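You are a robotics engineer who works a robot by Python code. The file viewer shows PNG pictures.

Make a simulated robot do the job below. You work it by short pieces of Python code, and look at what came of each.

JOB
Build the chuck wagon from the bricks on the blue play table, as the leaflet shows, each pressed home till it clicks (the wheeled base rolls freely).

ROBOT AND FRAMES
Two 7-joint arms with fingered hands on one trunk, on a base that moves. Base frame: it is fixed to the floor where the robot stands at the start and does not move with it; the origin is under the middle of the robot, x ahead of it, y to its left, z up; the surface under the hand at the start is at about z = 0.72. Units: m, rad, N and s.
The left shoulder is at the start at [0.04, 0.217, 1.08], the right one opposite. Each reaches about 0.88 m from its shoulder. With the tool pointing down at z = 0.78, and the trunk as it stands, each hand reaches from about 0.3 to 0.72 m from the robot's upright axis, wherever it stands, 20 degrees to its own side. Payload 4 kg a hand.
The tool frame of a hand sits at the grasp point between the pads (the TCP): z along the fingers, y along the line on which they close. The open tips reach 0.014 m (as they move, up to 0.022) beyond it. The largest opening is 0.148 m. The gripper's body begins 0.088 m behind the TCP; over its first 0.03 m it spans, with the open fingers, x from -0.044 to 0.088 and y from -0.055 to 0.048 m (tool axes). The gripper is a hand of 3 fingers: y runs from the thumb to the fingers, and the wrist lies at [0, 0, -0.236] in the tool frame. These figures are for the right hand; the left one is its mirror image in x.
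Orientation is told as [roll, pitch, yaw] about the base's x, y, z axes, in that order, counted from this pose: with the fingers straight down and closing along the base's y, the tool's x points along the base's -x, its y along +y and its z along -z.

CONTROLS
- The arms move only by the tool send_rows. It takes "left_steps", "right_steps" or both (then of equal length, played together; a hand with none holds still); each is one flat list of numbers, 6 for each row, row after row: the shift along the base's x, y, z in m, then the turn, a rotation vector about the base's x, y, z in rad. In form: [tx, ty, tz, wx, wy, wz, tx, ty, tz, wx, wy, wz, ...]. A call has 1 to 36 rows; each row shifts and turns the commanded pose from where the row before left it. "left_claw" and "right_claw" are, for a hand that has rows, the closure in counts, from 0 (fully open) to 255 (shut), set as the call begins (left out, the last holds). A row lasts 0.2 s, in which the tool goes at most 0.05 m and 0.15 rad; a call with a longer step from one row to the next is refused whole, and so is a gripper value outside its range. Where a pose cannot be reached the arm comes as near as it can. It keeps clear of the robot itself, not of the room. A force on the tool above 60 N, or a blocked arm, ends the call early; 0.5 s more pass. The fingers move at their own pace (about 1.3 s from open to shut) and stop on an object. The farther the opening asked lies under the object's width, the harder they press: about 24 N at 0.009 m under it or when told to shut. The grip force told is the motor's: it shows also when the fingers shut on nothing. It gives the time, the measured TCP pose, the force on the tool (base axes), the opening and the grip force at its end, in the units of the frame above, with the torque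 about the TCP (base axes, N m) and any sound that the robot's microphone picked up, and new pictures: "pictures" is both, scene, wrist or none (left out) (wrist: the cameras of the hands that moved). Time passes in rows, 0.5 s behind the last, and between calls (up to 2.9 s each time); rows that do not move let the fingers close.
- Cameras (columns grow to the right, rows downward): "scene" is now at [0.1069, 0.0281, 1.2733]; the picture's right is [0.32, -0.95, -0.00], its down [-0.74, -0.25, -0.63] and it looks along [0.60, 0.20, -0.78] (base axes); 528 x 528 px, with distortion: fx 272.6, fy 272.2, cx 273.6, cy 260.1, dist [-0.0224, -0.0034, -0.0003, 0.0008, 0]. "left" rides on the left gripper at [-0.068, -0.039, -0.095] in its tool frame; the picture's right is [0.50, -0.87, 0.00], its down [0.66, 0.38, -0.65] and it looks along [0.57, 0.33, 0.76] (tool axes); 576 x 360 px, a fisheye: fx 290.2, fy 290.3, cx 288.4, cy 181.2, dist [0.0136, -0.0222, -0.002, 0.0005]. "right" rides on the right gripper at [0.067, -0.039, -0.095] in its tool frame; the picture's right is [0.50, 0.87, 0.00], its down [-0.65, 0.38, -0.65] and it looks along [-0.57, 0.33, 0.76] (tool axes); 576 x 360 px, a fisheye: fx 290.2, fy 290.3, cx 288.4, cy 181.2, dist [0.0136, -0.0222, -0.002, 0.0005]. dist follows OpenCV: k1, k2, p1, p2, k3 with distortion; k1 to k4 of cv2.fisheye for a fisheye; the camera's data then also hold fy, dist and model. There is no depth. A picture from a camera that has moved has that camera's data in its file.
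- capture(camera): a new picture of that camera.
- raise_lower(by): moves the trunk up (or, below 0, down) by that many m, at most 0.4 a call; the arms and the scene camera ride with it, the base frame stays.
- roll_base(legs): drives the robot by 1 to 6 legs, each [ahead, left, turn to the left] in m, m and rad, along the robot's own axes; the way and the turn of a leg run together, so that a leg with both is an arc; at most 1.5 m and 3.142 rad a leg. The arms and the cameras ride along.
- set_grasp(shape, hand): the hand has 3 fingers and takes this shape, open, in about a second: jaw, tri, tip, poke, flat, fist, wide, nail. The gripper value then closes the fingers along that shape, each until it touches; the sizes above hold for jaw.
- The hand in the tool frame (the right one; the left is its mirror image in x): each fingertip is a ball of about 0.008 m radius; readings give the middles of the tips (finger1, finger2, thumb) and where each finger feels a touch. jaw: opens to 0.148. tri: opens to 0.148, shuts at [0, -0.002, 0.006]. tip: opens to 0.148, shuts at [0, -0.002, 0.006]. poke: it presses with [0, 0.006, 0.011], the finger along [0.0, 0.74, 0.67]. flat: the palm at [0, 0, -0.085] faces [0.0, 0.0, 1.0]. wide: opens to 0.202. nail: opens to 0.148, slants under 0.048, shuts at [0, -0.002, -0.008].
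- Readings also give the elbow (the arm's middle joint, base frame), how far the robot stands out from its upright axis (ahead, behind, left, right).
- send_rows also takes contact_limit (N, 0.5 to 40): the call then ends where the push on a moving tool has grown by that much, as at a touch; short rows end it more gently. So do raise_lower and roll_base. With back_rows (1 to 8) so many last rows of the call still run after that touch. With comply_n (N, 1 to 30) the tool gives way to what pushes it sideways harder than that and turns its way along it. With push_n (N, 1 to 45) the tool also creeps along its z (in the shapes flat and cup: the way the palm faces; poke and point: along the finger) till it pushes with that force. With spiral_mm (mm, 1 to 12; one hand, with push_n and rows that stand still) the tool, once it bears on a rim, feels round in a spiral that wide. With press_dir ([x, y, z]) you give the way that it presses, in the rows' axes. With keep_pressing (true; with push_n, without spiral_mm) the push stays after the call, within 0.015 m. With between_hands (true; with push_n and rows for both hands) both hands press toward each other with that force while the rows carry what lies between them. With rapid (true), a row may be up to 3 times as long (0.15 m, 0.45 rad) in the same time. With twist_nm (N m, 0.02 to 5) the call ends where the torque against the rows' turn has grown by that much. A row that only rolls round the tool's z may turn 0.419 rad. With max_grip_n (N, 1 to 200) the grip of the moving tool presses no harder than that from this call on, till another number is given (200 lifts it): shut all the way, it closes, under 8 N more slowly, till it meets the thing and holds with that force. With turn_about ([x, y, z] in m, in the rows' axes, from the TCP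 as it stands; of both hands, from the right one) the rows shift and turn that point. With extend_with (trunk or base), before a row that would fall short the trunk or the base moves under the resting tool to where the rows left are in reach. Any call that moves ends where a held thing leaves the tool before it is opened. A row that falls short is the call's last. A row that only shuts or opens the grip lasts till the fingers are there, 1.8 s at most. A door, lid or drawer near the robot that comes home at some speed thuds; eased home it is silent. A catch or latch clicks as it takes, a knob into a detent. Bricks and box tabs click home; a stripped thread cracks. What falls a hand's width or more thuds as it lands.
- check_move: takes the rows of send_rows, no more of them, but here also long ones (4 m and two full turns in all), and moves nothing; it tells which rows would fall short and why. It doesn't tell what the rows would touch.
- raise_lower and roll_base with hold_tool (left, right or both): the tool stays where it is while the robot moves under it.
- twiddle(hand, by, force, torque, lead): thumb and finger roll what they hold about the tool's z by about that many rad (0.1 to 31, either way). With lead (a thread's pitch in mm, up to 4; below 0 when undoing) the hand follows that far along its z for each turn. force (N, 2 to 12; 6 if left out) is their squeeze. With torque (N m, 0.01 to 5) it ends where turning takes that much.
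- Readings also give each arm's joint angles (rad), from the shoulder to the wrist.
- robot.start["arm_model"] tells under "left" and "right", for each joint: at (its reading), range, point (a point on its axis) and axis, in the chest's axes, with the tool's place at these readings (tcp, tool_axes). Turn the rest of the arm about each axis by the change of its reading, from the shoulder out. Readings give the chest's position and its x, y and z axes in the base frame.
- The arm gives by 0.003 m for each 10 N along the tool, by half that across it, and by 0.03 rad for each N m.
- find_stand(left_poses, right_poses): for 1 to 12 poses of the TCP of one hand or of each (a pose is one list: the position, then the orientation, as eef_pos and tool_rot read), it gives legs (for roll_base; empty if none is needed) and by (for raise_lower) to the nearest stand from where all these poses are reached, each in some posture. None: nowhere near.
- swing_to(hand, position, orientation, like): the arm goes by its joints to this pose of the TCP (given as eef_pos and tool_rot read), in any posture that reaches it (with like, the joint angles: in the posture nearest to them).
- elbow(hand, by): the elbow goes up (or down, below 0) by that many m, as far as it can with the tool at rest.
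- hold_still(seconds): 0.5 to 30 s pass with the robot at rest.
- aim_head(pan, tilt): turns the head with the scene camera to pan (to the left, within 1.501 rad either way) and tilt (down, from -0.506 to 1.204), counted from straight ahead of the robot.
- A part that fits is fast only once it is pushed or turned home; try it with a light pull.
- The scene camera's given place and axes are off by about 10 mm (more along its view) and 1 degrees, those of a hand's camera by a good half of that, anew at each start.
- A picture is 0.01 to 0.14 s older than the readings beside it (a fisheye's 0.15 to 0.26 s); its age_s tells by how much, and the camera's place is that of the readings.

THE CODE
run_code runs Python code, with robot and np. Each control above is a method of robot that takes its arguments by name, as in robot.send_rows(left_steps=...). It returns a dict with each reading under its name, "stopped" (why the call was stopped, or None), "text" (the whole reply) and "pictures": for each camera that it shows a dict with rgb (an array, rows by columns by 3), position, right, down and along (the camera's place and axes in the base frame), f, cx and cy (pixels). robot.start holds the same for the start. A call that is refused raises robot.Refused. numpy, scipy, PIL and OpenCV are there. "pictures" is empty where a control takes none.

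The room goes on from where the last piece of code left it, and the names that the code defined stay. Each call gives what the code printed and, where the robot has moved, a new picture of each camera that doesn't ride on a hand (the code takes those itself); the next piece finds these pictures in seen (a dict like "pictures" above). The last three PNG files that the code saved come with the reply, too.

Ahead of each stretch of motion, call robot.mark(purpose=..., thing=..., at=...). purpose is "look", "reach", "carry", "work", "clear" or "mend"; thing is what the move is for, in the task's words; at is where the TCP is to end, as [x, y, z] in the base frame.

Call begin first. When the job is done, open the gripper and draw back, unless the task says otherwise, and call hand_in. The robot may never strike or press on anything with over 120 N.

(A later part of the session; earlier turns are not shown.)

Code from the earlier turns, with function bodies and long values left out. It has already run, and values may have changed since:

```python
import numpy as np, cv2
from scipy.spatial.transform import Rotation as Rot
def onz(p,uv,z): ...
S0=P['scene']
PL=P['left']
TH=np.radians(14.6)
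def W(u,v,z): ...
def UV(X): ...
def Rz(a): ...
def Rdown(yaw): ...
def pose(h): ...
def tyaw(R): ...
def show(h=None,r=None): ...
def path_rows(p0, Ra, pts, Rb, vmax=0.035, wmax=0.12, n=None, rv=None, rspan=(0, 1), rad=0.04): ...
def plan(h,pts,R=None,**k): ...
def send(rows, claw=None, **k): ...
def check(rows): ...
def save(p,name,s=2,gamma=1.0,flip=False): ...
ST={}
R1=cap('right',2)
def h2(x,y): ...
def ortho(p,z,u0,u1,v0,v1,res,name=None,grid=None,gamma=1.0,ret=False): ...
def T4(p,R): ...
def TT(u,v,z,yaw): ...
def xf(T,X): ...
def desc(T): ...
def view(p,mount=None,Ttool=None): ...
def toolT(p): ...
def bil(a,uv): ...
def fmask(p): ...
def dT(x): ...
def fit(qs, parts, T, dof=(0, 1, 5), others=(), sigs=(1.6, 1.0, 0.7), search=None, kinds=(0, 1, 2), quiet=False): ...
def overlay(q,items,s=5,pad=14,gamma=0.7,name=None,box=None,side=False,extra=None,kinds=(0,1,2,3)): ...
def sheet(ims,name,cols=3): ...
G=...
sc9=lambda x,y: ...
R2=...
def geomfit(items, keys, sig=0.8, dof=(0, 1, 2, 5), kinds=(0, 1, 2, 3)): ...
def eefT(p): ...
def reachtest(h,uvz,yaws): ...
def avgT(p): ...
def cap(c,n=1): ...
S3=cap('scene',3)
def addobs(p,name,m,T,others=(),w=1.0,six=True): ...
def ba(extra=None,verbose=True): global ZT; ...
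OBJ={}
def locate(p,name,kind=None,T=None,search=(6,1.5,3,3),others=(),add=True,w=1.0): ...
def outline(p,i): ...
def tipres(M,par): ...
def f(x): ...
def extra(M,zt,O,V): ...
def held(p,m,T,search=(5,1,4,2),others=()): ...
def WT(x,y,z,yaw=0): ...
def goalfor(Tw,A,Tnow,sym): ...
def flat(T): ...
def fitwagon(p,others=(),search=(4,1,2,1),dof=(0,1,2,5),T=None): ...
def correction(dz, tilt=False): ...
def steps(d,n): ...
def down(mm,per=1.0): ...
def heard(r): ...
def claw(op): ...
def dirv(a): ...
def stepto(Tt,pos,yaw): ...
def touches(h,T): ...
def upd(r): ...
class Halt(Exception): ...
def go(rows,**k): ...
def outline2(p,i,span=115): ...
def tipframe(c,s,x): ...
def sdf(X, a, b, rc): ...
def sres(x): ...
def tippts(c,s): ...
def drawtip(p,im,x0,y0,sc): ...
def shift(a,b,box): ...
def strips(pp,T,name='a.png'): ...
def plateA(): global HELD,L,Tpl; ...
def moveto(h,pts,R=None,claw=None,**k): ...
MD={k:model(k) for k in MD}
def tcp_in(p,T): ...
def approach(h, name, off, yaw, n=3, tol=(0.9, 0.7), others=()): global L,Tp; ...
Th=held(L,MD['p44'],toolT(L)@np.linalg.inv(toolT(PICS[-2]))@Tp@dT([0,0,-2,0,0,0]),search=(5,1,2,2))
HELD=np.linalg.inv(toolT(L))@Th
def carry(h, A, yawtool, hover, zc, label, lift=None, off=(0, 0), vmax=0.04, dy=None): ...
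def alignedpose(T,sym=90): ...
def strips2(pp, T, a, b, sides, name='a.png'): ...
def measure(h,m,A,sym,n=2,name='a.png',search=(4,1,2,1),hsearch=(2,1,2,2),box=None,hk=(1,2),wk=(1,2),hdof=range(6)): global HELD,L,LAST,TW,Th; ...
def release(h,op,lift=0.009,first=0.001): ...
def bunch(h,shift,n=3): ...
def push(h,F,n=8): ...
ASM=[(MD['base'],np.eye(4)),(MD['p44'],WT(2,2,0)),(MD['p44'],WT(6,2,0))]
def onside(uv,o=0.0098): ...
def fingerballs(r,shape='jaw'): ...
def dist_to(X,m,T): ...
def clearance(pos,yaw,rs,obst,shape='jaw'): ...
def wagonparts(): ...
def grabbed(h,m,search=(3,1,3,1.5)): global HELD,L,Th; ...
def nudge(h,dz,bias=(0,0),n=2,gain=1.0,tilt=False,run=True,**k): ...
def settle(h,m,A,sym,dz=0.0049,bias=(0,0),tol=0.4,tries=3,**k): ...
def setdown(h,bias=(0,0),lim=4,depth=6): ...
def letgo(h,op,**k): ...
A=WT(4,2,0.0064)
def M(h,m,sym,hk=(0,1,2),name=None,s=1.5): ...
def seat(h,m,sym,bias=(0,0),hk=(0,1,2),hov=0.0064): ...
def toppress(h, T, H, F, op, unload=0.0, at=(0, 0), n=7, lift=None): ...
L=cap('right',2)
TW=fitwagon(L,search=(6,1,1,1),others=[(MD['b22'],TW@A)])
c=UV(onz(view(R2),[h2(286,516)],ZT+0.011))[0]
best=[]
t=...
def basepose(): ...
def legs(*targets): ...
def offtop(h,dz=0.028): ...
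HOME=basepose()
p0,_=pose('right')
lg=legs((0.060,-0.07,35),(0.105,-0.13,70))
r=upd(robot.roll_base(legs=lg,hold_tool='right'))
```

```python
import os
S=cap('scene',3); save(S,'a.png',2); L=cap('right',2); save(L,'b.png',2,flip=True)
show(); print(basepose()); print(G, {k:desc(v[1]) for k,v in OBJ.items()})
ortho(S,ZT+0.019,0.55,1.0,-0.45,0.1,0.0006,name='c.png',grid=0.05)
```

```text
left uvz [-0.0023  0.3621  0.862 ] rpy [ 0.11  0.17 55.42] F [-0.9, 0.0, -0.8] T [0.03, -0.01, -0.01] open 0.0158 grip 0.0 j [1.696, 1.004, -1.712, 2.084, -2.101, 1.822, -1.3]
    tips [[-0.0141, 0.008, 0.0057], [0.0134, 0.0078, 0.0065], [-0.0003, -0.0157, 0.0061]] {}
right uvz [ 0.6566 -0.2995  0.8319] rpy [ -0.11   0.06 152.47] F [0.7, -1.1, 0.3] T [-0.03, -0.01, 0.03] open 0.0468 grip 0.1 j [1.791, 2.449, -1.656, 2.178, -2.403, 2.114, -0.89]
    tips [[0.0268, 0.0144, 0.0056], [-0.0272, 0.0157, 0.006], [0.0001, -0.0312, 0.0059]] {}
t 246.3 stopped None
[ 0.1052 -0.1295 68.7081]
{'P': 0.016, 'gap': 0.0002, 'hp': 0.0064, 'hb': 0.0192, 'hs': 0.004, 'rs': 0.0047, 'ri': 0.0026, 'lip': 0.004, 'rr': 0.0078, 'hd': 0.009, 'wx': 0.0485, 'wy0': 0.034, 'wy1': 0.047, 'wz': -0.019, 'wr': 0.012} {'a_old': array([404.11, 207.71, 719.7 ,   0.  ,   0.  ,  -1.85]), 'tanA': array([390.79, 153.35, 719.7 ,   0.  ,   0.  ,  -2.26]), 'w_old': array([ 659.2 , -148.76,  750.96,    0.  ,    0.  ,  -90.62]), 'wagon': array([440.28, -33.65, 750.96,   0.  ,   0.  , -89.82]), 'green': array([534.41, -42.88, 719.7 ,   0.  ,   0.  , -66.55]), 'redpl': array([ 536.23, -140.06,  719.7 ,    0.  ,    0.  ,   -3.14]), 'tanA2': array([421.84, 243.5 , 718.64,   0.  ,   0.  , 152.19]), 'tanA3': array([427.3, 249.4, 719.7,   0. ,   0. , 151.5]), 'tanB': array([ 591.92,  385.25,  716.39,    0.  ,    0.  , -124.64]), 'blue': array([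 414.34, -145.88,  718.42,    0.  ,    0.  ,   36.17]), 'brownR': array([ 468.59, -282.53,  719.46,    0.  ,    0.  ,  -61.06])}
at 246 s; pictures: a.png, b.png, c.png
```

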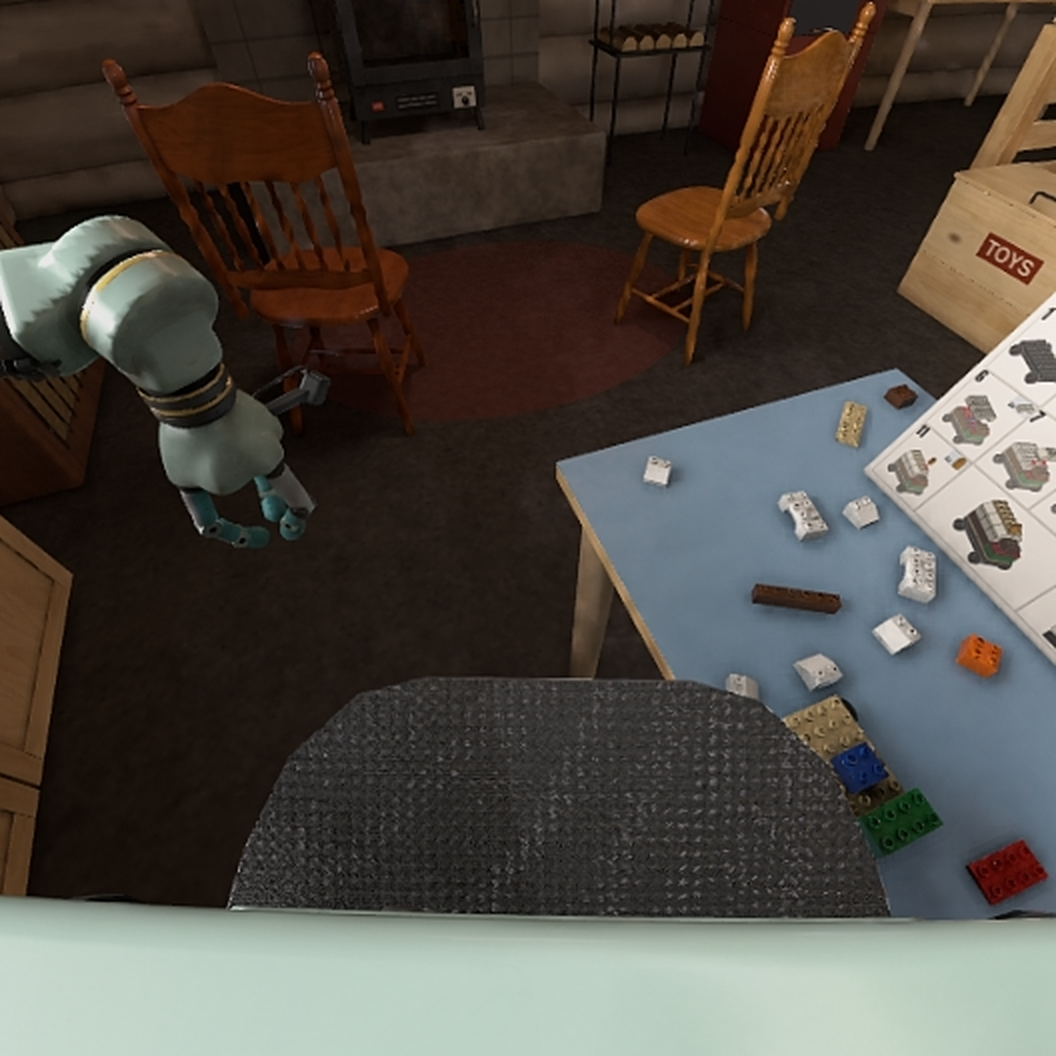

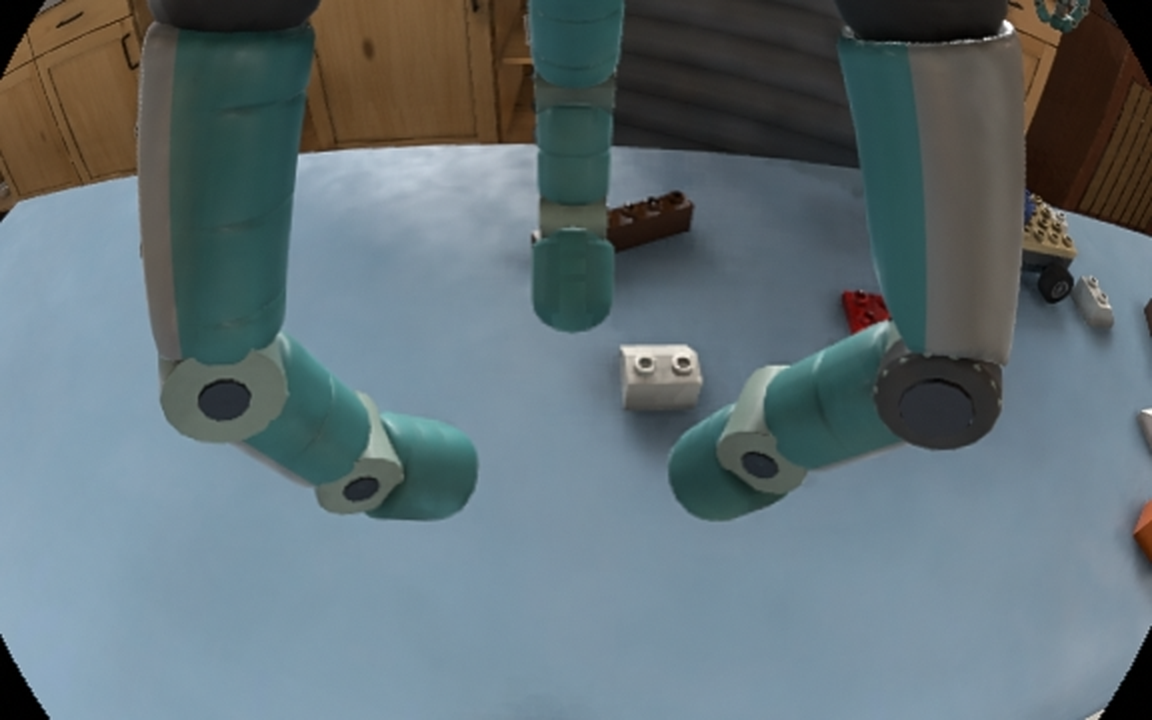

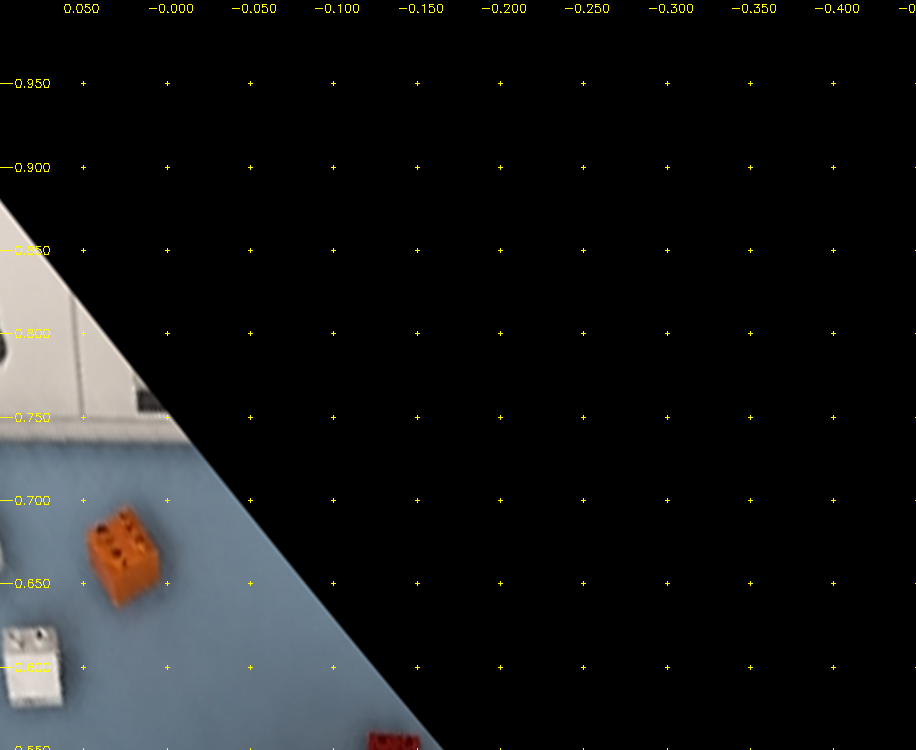

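```python
h='right'
tgt=W(0.9256,-0.222,ZT+0.022)
rows={h:plan(h,[W(0.80,-0.26,0.825),tgt+[0,0,0.045]],Rdown(153),vmax=0.04)}
print(len(rows[h])); 
if check(rows):
    robot.mark(purpose='reach',thing='red 2x2 brick',at=tgt.tolist())
    r=go(rows,claw={h:claw(0.054)}); show(h,r)
    L=cap(h,2); save(L,'b.png',2,flip=True)
    Tp=locate(L,'red22','b22',TT(0.920,-0.232,ZT,63),search=(15,2,9,3),add=False)
    overlay(view(L),[(MD['b22'],Tp)],s=None,name='a.png',side=True)
```

```text
9
{'right': 'every row is in reach'}
right uvz [ 0.9239 -0.2204  0.7872] rpy [  0.     0.06 152.99] F [-0.4, -0.2, 0.2] T [0.02, 0.01, 0.02] open 0.0537 grip 0.1 j [1.984, 1.677, -2.129, 0.906, -2.037, 1.712, -1.187]
    tips [[0.0301, 0.0174, 0.0059], [-0.0308, 0.0183, 0.0057], [-0.0004, -0.0342, 0.0059]] {}
t 249.5 stopped None
106 red22 [ 919.29 -231.55  719.37    0.      0.     62.01]
at 250 s; pictures: scene, b.png, a.png
```

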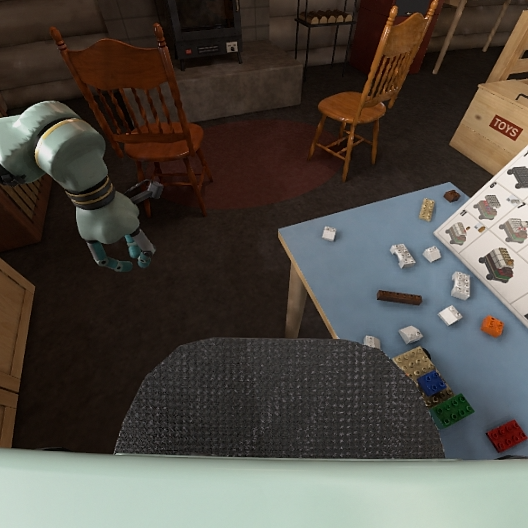

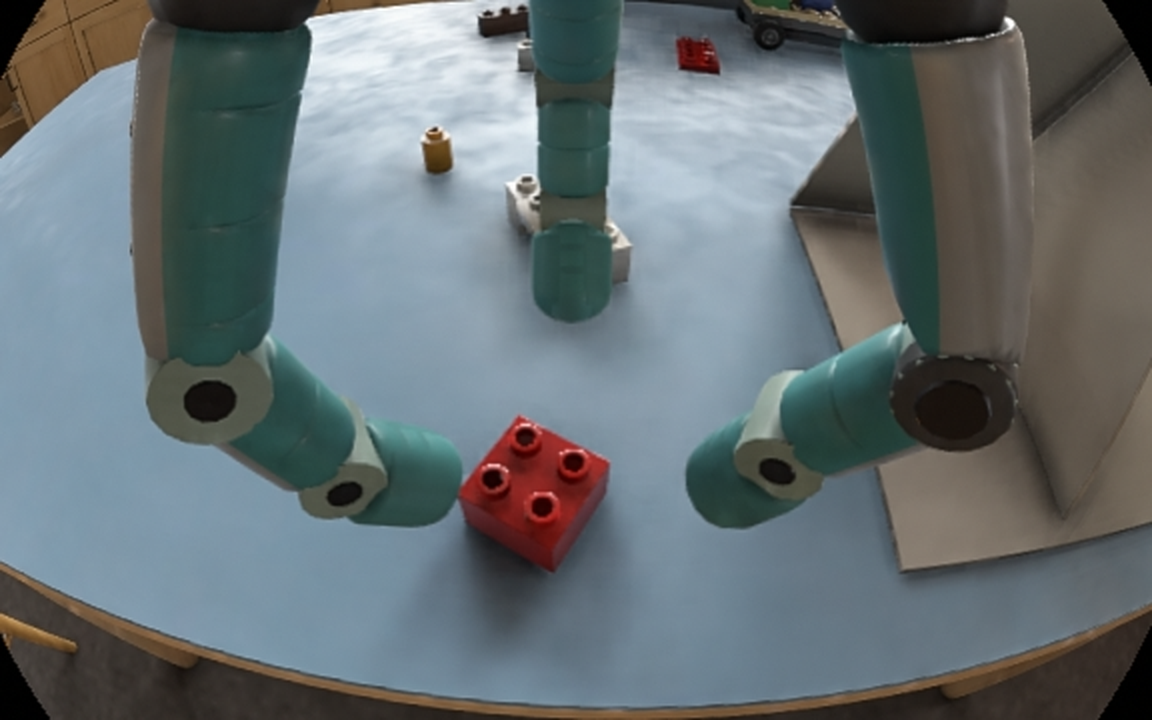

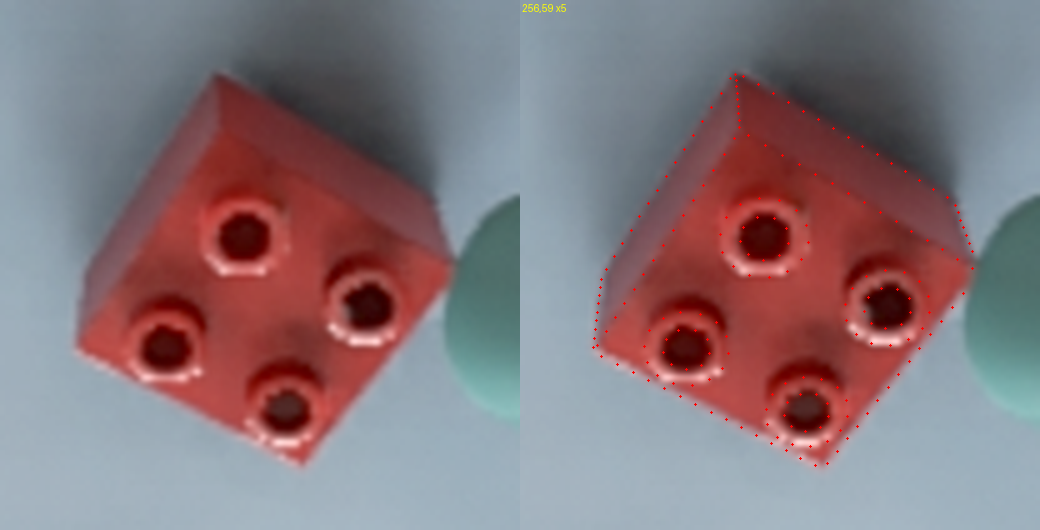

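```python
m=MD['b22']; OBJ['red22']=(m,Tp)
approach(h,'red22',(12.3,0,22),152.0,n=4)
print('z over table',(toolT(L)[2,3]-ZT)*1000)
```

```text
fit b22 [ 920.39 -231.84  719.02    0.      0.     62.19] n 202 score 0.937
  err [-0.32 -0.4  -0.77]
fit b22 [ 919.9  -231.75  719.37    0.      0.     62.19] n 204 score 0.931
  err [ 0.   -0.93 -1.31]
right uvz [ 0.9268 -0.2216  0.7397] rpy [  0.29  -0.06 152.13] F [0.1, -0.1, -0.2] T [0.03, 0.02, -0.02] open 0.0537 grip 0.1 j [1.892, 1.593, -2.389, 0.813, -1.63, 1.436, -1.14]
    tips [[0.0301, 0.0174, 0.0059], [-0.0308, 0.0183, 0.0057], [-0.0004, -0.0342, 0.0059]] {}
t 251.2 stopped None
z over table 20.363132648612225
at 251 s; pictures: scene
```

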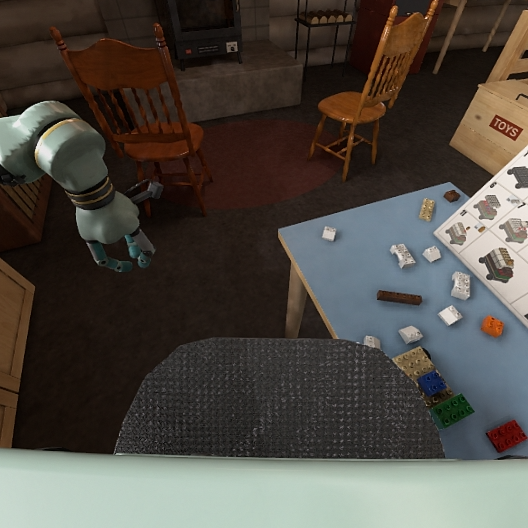

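```python
r=go({h:np.array([[0,0,0.0016,0,0,0],[0,0,0,0,0,0]])},claw={h:claw(0.022)},max_grip_n=200); show(h,r)
grabbed(h,m); overlay(view(L),[(m,Th)],s=None,name='a.png',side=True,pad=40); print(ST.get(h+'_touch'))
```

```text
right uvz [ 0.9268 -0.2227  0.7415] rpy [  0.29  -0.17 152.02] F [-0.9, -0.2, 0.5] T [0.0, 0.01, -0.01] open 0.0341 grip 23.9 j [1.895, 1.595, -2.381, 0.813, -1.642, 1.447, -1.143]
    tips [[0.0194, 0.0066, 0.0046], [-0.0215, 0.0084, 0.0044], [0.0007, -0.0151, 0.0016]] {'right_touch': [[0.0147, 0.0072, 0.004], [-0.0169, 0.0076, 0.0035], [-0.0002, -0.0099, 0.0016]]}
t 252.3 stopped None
fit b22 [ 923.54 -226.1   723.13   -1.26   -6.02   63.76] n 150 score 1.013
held [-1.2189  4.9539 18.3407]
   tip [ -0.8 -20.9  13.4] touch [ -1.2 -16.2  14.2]
   tip [-1.3 20.  14.7] touch [-0.5 15.4 15.4]
   tip [21.7 -2.9 14.4] touch [16.5 -1.8 15. ]
[[0.0147, 0.0072, 0.004], [-0.0169, 0.0076, 0.0035], [-0.0002, -0.0099, 0.0016]]
at 252 s; pictures: scene, a.png
```

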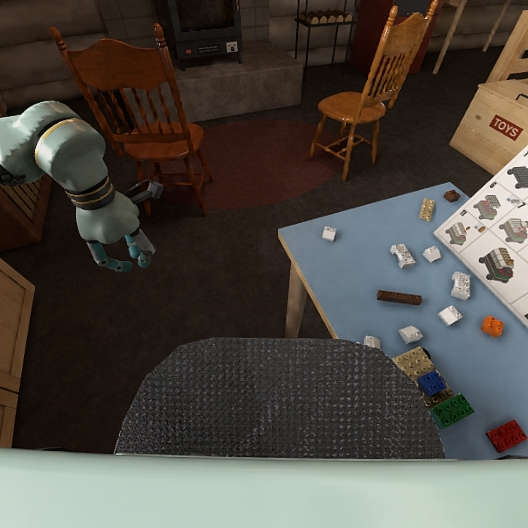

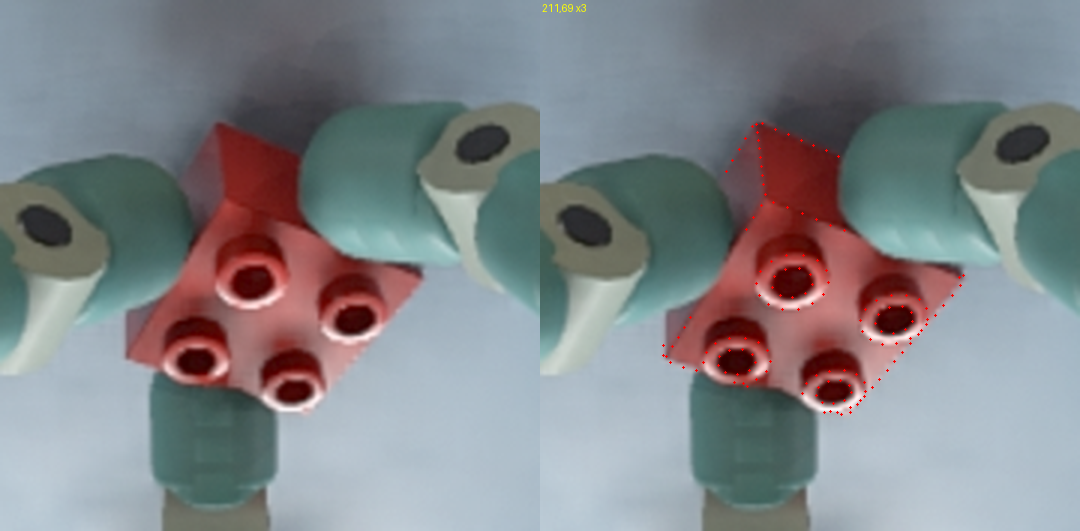

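```python
p0,_=pose(h)
A=WT(1,2,.0064); SYM=90
rows={h:plan(h,[p0+[0,0,0.06],W(0.80,-0.26,0.825),W(0.665,-0.29,0.83)],Rdown(152.5),vmax=0.04)}
if check(rows):
    robot.mark(purpose='carry',thing='red 2x2 brick',at=(xf(TW@A,[0,0,0.02])).tolist())
    r=go(rows,max_grip_n=10); show(h,r)
    L=cap(h,2); Th=held(L,m,toolT(L)@HELD,search=(4,1,3,1.5)); HELD=np.linalg.inv(toolT(L))@Th; touches(h,HELD); print(HELD[:3,3]*1000)
    overlay(view(L),[(m,Th)],s=None,name='a.png',side=True,pad=40)
print(legs((0.060,-0.07,35),HOME),HOME)
```

```text
{'right': 'every row is in reach'}
right uvz [ 0.6621 -0.2906  0.8318] rpy [ -0.46  -0.06 152.7 ] F [-0.6, 0.0, -1.0] T [0.02, 0.0, -0.04] open 0.0332 grip 10.2 j [1.759, 2.416, -1.634, 2.169, -2.36, 2.087, -0.853]
    tips [[0.021, 0.0074, 0.0038], [-0.0221, 0.0092, 0.0035], [0.0, -0.0171, 0.0023]] {'right_touch': [[0.015, 0.0078, 0.0032], [-0.0149, 0.0092, 0.0034], [-0.0005, -0.0104, 0.003]]}
t 255.4 stopped None
fit b22 [ 659.94 -294.24  812.12   -0.62   -4.53   64.86] n 154 score 1.054
   tip [ -1.8 -22.3  15.3] touch [ -1.9 -16.3  16. ]
   tip [-1.9 20.8 16.1] touch [-2.2 13.6 16.1]
   tip [23.6 -2.3 15.3] touch [16.9 -1.5 15. ]
[-1.2628  5.3852 19.2044]
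[[0.019167629722174076, 0.07330850564104587, -0.5883166910108126], [0.028653382724709506, 0.05422435667400617, -0.6096833089891875]] [ 0.0708 -0.0106  0.0677]
at 255 s; pictures: scene, a.png
```

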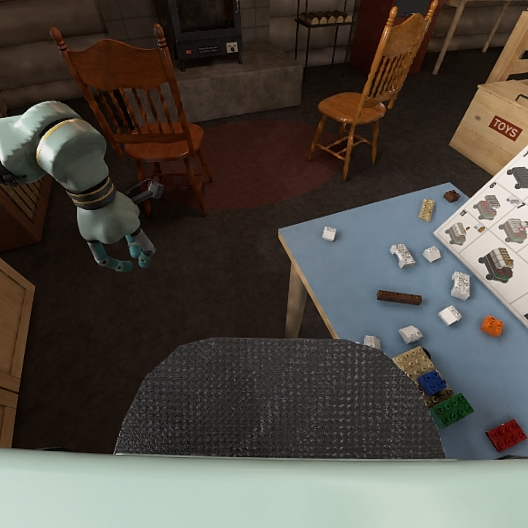

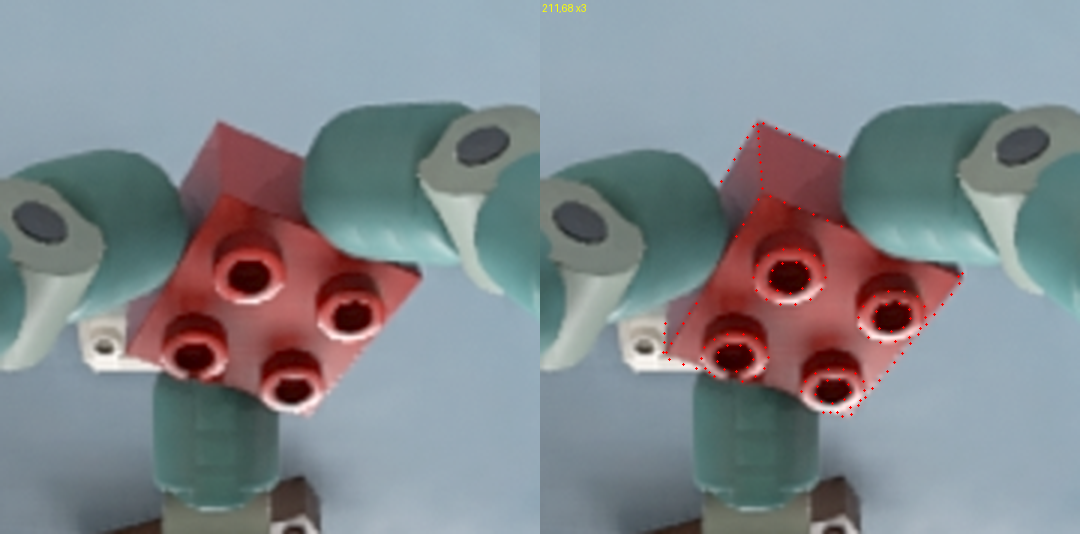

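```python
r=upd(robot.roll_base(legs=legs((0.060,-0.07,35),HOME),hold_tool='right')); show(None,r); print(basepose(), r['stopped'])
S=cap('scene',3); save(S,'a.png',2)
ortho(S,ZT+0.019,0.33,0.98,-0.45,0.47,0.0008,name='c.png',grid=0.05)
```

```text
left uvz [0.4904 0.2685 0.8627] rpy [ -0.17   0.11 -13.28] F [0.7, -0.6, 0.5] T [0.01, -0.02, 0.01] open 0.0158 grip 0.0 j [1.712, 1.009, -1.709, 2.096, -2.096, 1.836, -1.3]
    tips [[-0.0141, 0.008, 0.0057], [0.0134, 0.0078, 0.0065], [-0.0003, -0.0157, 0.0061]] {'right_touch': [[0.0148, 0.0081, 0.0043], [-0.0168, 0.0094, 0.0048], [0.0001, -0.0092, 0.0023]]}
right uvz [ 0.6649 -0.2902  0.8308] rpy [ -0.29  -0.11 152.25] F [-0.4, 0.0, 0.2] T [-0.05, -0.05, 0.0] open 0.033 grip 9.9 j [1.695, 0.644, -1.868, 1.286, -1.906, 1.651, -0.972]
    tips [[0.0202, 0.0084, 0.004], [-0.0218, 0.0102, 0.005], [0.0001, -0.0159, 0.0016]] {'right_touch': [[0.0148, 0.0081, 0.0043], [-0.0168, 0.0094, 0.0048], [0.0001, -0.0092, 0.0023]]}
t 266.0 stopped None
[ 0.0686 -0.0107  0.0104] None
at 266 s; pictures: scene, a.png, c.png
```

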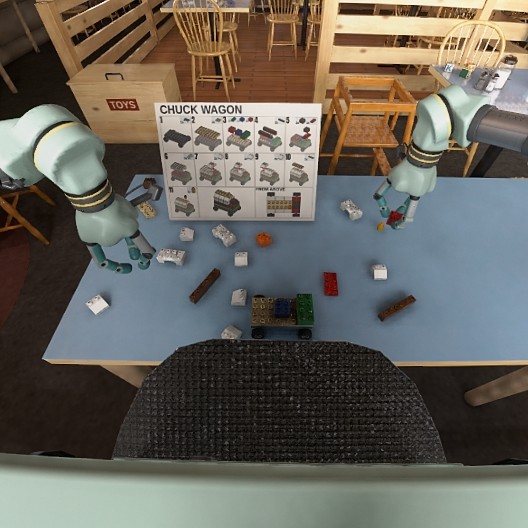

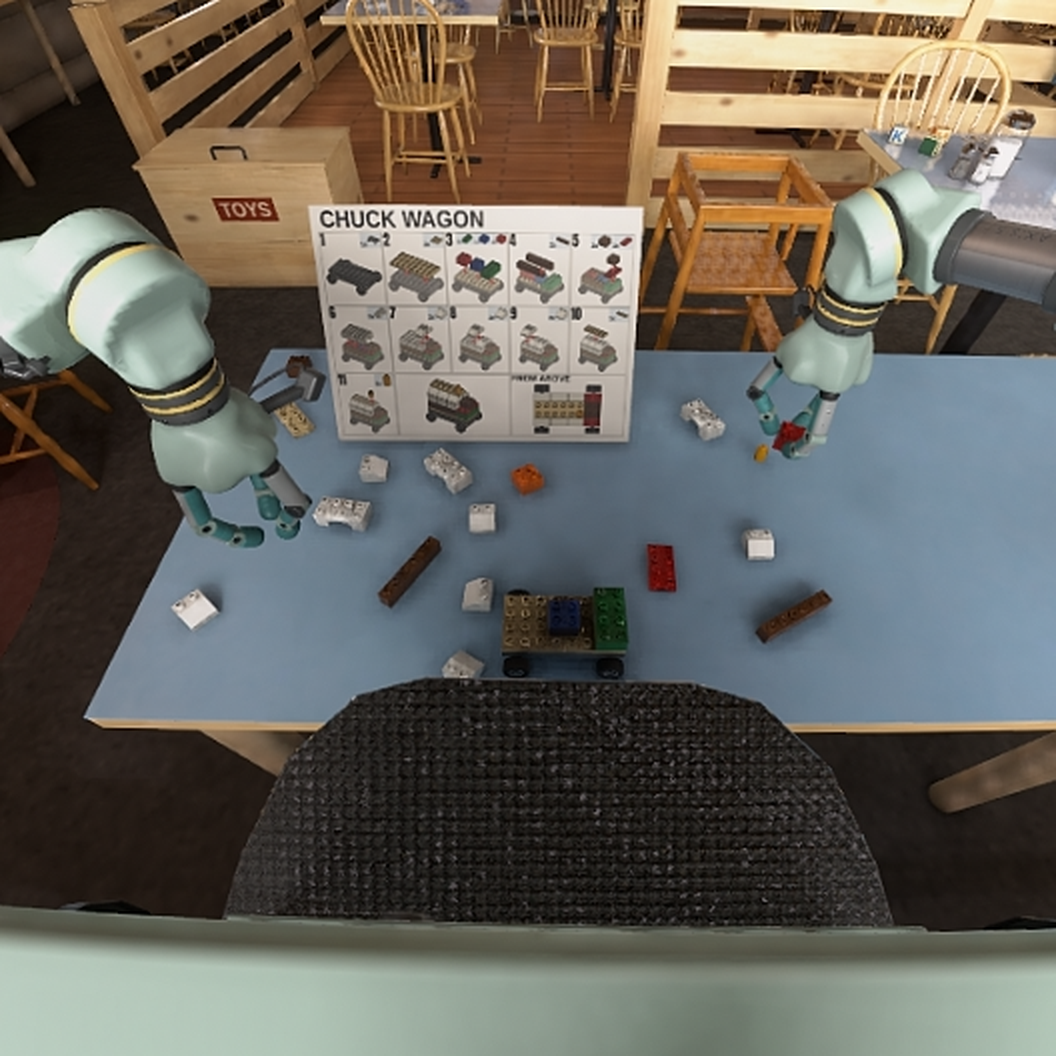

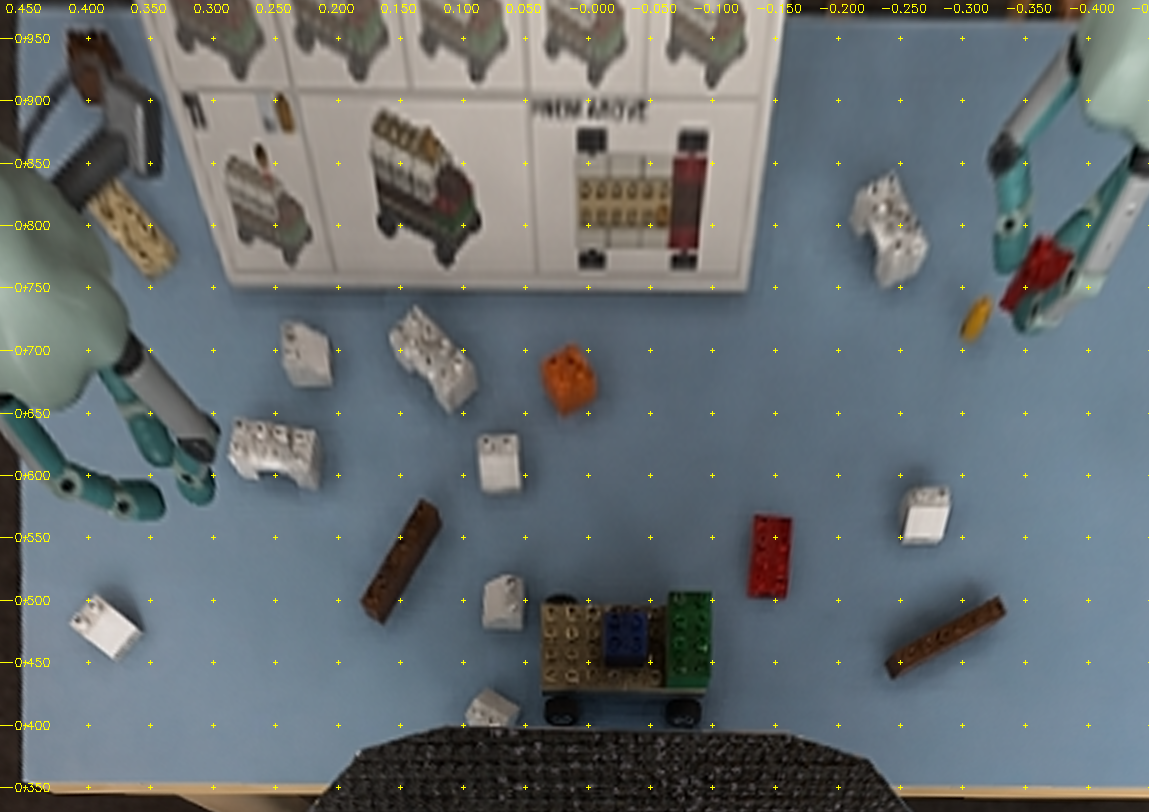

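```python
def carry(h,A,yawtool,hover,zc,label,lift=None,off=(0,0),vmax=0.04,dy=None,level=False,via=(),run=True):
    Tt=toolT(L); Hf=np.linalg.inv(Tt)@(Th if level else flat(Th))
    c=[T4([0,0,hover],np.eye(3))@TW@dT([off[0],off[1],0,0,0,0])@A@T4([0,0,0],Rz(a))@np.linalg.inv(Hf) for a in np.arange(0,360,SYM)]
    Tn=min(c,key=lambda t:abs((tyaw(t[:3,:3])-yawtool+180)%360-180)); p0=Tt[:3,3]; dz=p0[2]-Th[2,3]; z=zc+dz
    pts=([np.r_[p0[:2],z]] if z>p0[2]+0.003 else [])+list(via)+([np.r_[Tn[:2,3],z]] if z>Tn[2,3]+0.004 else [])+[Tn[:3,3]]
    y0=tyaw(Tt[:3,:3]); turn=(tyaw(Tn[:3,:3])-y0+180)%360-180
    if dy is not None: turn+=360*round((dy-turn)/360)
    rows=path_rows(p0,Tt[:3,:3],pts,Tn[:3,:3],vmax=vmax,wmax=0.135,rad=0.03,rv=np.array([0,0,np.radians(turn)]),rspan=(0.06,0.95))
    # the small tilt, spread over the rows, turned back by the yaw still to come
    tl=Rot.from_matrix(Tn[:3,:3]@(Rz(turn)@Tt[:3,:3]).T).as_rotvec(); left=np.radians(turn)-np.cumsum(rows[:,5]); w=np.linalg.norm(rows[:,:3],axis=1); w/=w.sum()
    for i in range(len(rows)): rows[i,3:]=(Rot.from_rotvec(Rz(-np.degrees(left[i]))@tl*w[i])*Rot.from_rotvec(rows[i,3:])).as_rotvec()
    rows={h:rows}
    print('tool yaw',y0,'->',y0+turn,len(rows[h]),'rows; tilt',np.degrees(tl).round(1))
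    if not check(rows): raise Halt('reach')
    if not run: return rows
    robot.mark(purpose='carry',thing=label,at=(Tn[:3,3]-[0,0,hover]).tolist())
    r=go(rows); show(h,r); return r
print(desc(TW))
t=fit(S,ASM,TW,search=(16,2,0,1),sigs=(1.2,0.8),kinds=(0,1,2,3))
fit(S,MD['p24'],OBJ['redpl'][1],search=(12,2,0,1),sigs=(1.2,0.8))
L=cap(h,2); Th=held(L,m,toolT(L)@HELD,search=(4,1,3,1.5)); HELD=np.linalg.inv(toolT(L))@Th; touches(h,HELD); print(HELD[:3,3]*1000)
overlay(S,[(mm,t@B) for mm,B in ASM],s=None,name='a.png',side=True)
```

```text
[441.62 -13.18 751.56   0.     0.   -89.65]
fit base [453.15 -28.5  751.56   0.     0.   -90.88] n 1510 score 0.545
fit p24 [ 545.19 -149.84  719.7     0.      0.     -4.34] n 331 score 0.723
fit b22 [ 660.06 -295.56  810.67   -1.52   -4.48   64.69] n 154 score 1.026
   tip [ -1.8 -22.1  15.3] touch [ -1.3 -16.7  15.1]
   tip [-1.9 19.9 15.5] touch [-1.3 14.9 15.5]
   tip [23.4 -3.1 16.4] touch [16.7 -2.8 16.2]
[-1.6002  6.3515 19.7694]
at 266 s; pictures: a.png
```

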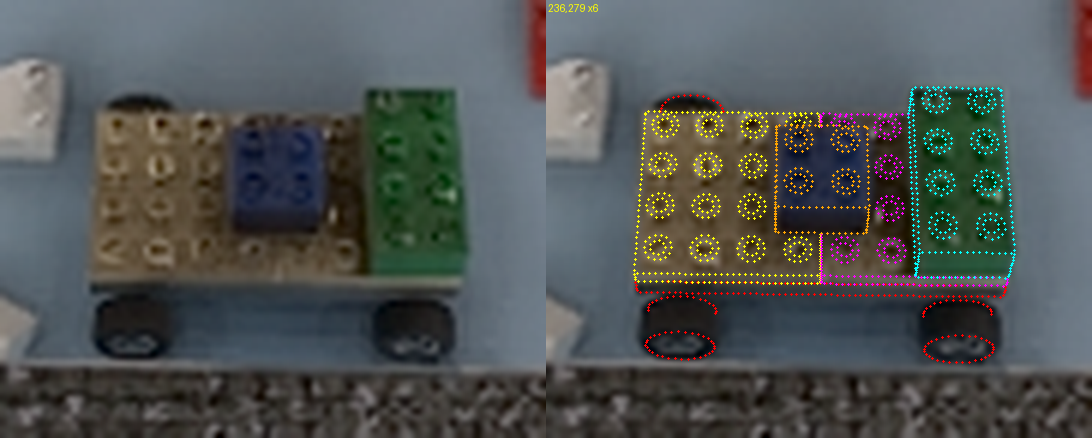

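```python
TW=TT(0.443,-0.017,0.7516,-89.7)
carry(h,A,178,0.010,0.805,'red 2x2 brick',level=True)
measure(h,m,A,90,search=(7,1,1,1),hk=(0,1,2))
```

```text
tool yaw 152.2793110544895 -> 177.88753839348044 13 rows; tilt [-4.7  0.3  0.1]
{'right': 'every row is in reach'}
right uvz [0.4445 0.0392 0.7855] rpy [  3.95  -1.32 177.81] F [-0.3, -0.6, 0.0] T [0.0, 0.02, -0.02] open 0.0332 grip 10.3 j [1.604, 0.045, -1.813, 1.838, -2.068, 1.665, -0.251]
    tips [[0.0202, 0.0084, 0.004], [-0.0219, 0.0091, 0.005], [-0.0001, -0.0173, 0.0018]] {'right_touch': [[0.0145, 0.0078, 0.0044], [-0.0161, 0.0088, 0.005], [-0.0004, -0.0093, 0.0032]]}
t 270.0 stopped None
fit b22 [443.42  33.23 766.4    0.22  -0.21  89.72] n 157 score 0.767
fit base [441.66 -21.27 752.62   0.     0.   -89.33] n 192 score 0.585
OFF mm [-6.48  2.4   7.38] deg [-0.22  0.21 -0.96] | all edges [-6.66  2.29  7.47] | held [-1.    5.45 19.35]
at 270 s; pictures: scene, a.png
```

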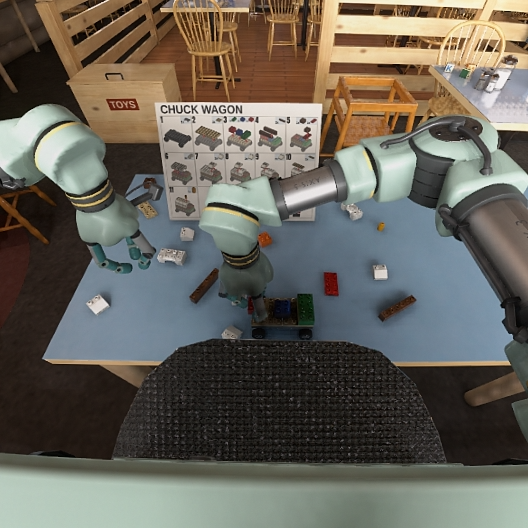

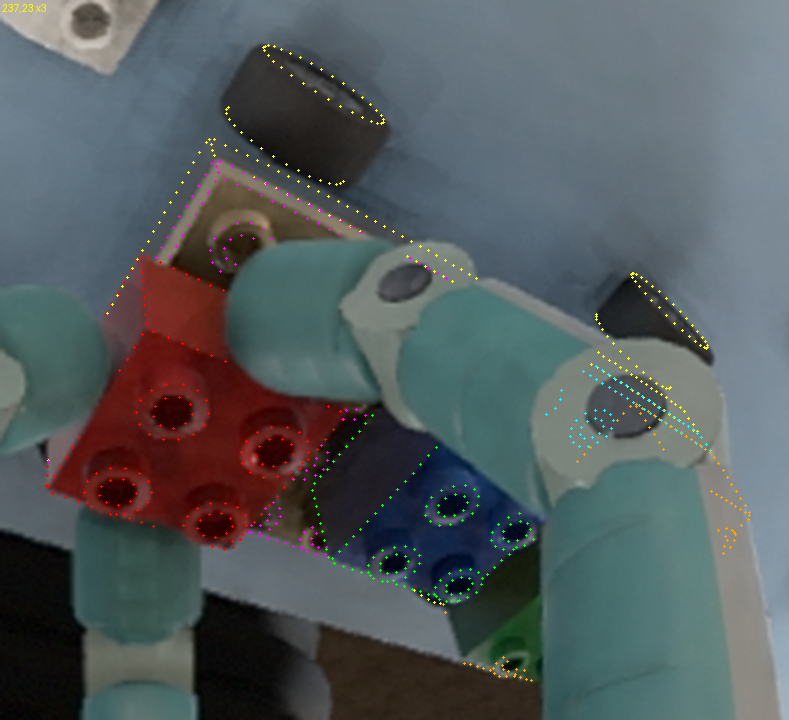

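```python
seat(h,m,90,bias=(0.25,0))
overlay(view(L),[(m,Th)]+wagonparts(),s=3,name='a.png')
```

```text
fit b22 [440.85  25.47 766.81   0.34  -0.46  90.59] n 155 score 0.748
fit base [441.4  -22.35 751.68   0.     0.   -89.4 ] n 188 score 0.649
OFF mm [ 0.18 -0.05  8.73] deg [-0.34  0.46 -0.01] | all edges [ 0.24 -0.04  8.74] | held [-0.85  5.21 19.09]
STOPPED stopped in row 13 (right hand): the force on the tool changed by as much as was asked; the commanded pose now lies on the row's line, as far along as the tool got
right uvz [0.4424 0.0306 0.7808] rpy [  4.13  -1.55 178.9 ] F [0.6, 0.4, 2.5] T [-0.01, -0.02, 0.03] open 0.033 grip 9.8 j [1.599, 0.063, -1.827, 1.862, -2.077, 1.655, -0.257]
    tips [[0.0202, 0.0084, 0.004], [-0.0219, 0.0091, 0.005], [-0.0002, -0.0163, 0.0024]] {'right_touch': [[0.015, 0.0077, 0.0033], [-0.0162, 0.0082, 0.0041], [-0.0006, -0.0101, 0.0023]]}
t 274.4 stopped stopped in row 13 (right hand): the force on the tool changed by as much as was asked; the commanded pose now lies on the row's line, as far along as the tool got
fit b22 [442.76  24.25 762.52  -0.26  -0.24  91.09] n 156 score 0.704
fit base [443.04 -21.6  752.09   0.     0.   -89.45] n 188 score 0.595
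OFF mm [2.15 0.15 4.04] deg [0.26 0.25 0.54] | all edges [2.11 0.28 4.08] | held [-0.54  5.38 18.49]
at 274 s; pictures: scene, a.png
```

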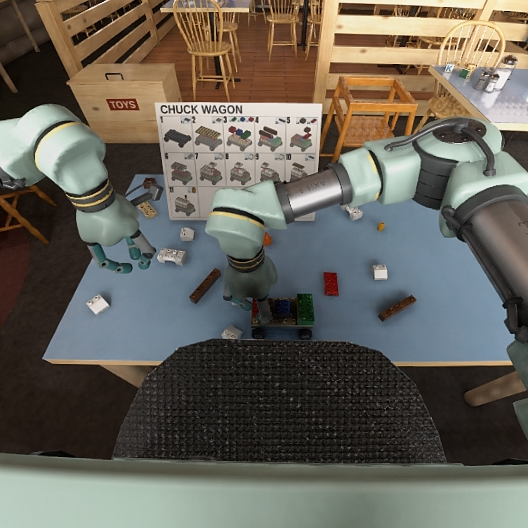

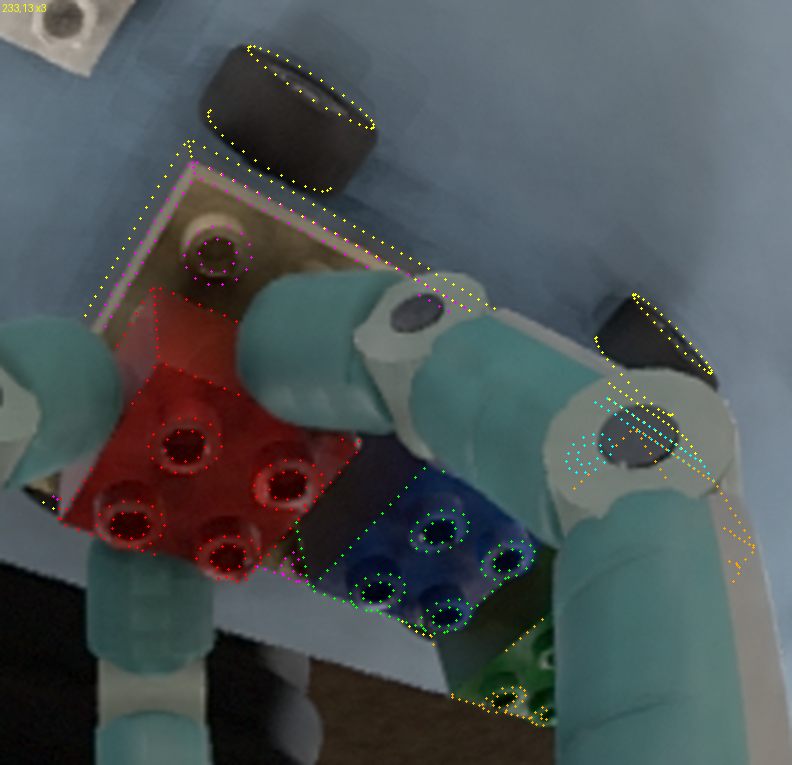

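```python
def reseat(h,m,sym,bias=(0,0),hk=(0,1,2),up=2.2):
    c=correction(0.0); c[2]=0; c[:3]+=TW[:3,:3]@np.array([bias[0],bias[1],0])*1e-3
    go({h:np.r_[[[0,0,up*1e-3,0,0,0]],[c]]}); M(h,m,sym,hk)
reseat(h,m,90)
```

```text
fit b22 [440.75  25.98 764.17   0.77  -0.02  90.08] n 153 score 0.741
fit base [441.62 -21.23 752.45   0.     0.   -89.65] n 184 score 0.574
OFF mm [ 0.78 -0.59  5.32] deg [-0.77  0.03 -0.27] | all edges [ 0.73 -0.49  5.38] | held [-1.11  5.61 19.36]
at 275 s; pictures: scene
```

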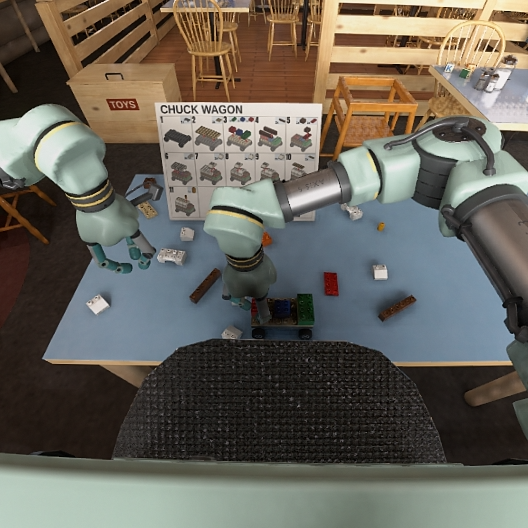

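```python
setdown(h,bias=(-0.15,0),depth=5.0); M(h,m,90)
```

```text
STOPPED stopped in row 8 (right hand): the force on the tool changed by as much as was asked; the commanded pose now lies on the row's line, as far along as the tool got
right uvz [0.4416 0.0338 0.7789] rpy [  4.18  -1.49 178.33] F [-0.2, 0.3, 1.6] T [-0.03, 0.0, -0.05] open 0.0336 grip 10.1 j [1.597, 0.052, -1.826, 1.852, -2.075, 1.655, -0.25]
    tips [[0.0202, 0.0084, 0.004], [-0.0225, 0.0094, 0.0048], [-0.0002, -0.0161, 0.0018]] {'right_touch': [[0.0149, 0.0081, 0.0049], [-0.0158, 0.0104, 0.005], [0.0, -0.0094, 0.0035]]}
t 277.6 stopped stopped in row 8 (right hand): the force on the tool changed by as much as was asked; the commanded pose now lies on the row's line, as far along as the tool got
fit b22 [440.66  26.82 760.56   0.55   0.27  90.67] n 157 score 0.733
fit base [441.41 -21.08 751.36   0.     0.   -89.5 ] n 189 score 0.602
OFF mm [ 0.1  -0.33  2.8 ] deg [-0.55 -0.27  0.17] | all edges [ 0.03 -0.12  2.93] | held [-0.97  6.2  18.95]
at 278 s; pictures: scene
```

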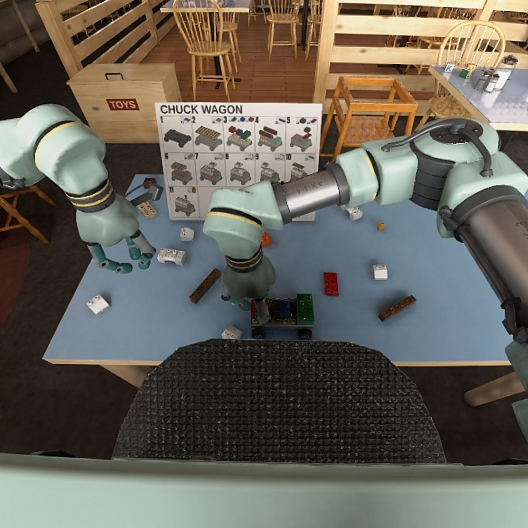

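```python
robot.mark(purpose='work',thing='red 2x2 brick',at=(pose(h)[0]-[0,0,0.003]).tolist())
r=send({h:np.r_[down(13,2.2),np.zeros((2,6))]},max_grip_n=18); show(h,r); print('HEARD',r.get('heard'))
M(h,m,90,name='a.png',s=3)
```

```text
right uvz [0.4424 0.0349 0.7737] rpy [  4.18  -1.43 178.38] F [0.3, 0.4, 19.7] T [-0.1, -0.02, 0.01] open 0.0343 grip 18.2 j [1.587, 0.051, -1.836, 1.843, -2.084, 1.648, -0.25]
    tips [[0.0196, 0.0071, 0.0023], [-0.0209, 0.0096, 0.0048], [0.0004, -0.0138, 0.0007]] {'right_touch': [[0.0157, 0.0072, 0.0023], [-0.0167, 0.0082, 0.0047], [-0.0001, -0.009, 0.001]], 'heard': 'click'}
t 279.2 stopped None
HEARD click
fit b22 [441.45  26.71 757.76  -0.7    0.46  90.56] n 157 score 0.718
fit base [442.03 -20.82 752.05   0.     0.   -89.69] n 196 score 0.594
OFF mm [ 0.47 -0.32 -0.7 ] deg [ 0.7  -0.46  0.25] | all edges [ 0.23  0.01 -0.46] | held [-0.83  6.88 16.83]
at 279 s; pictures: scene, a.png
```

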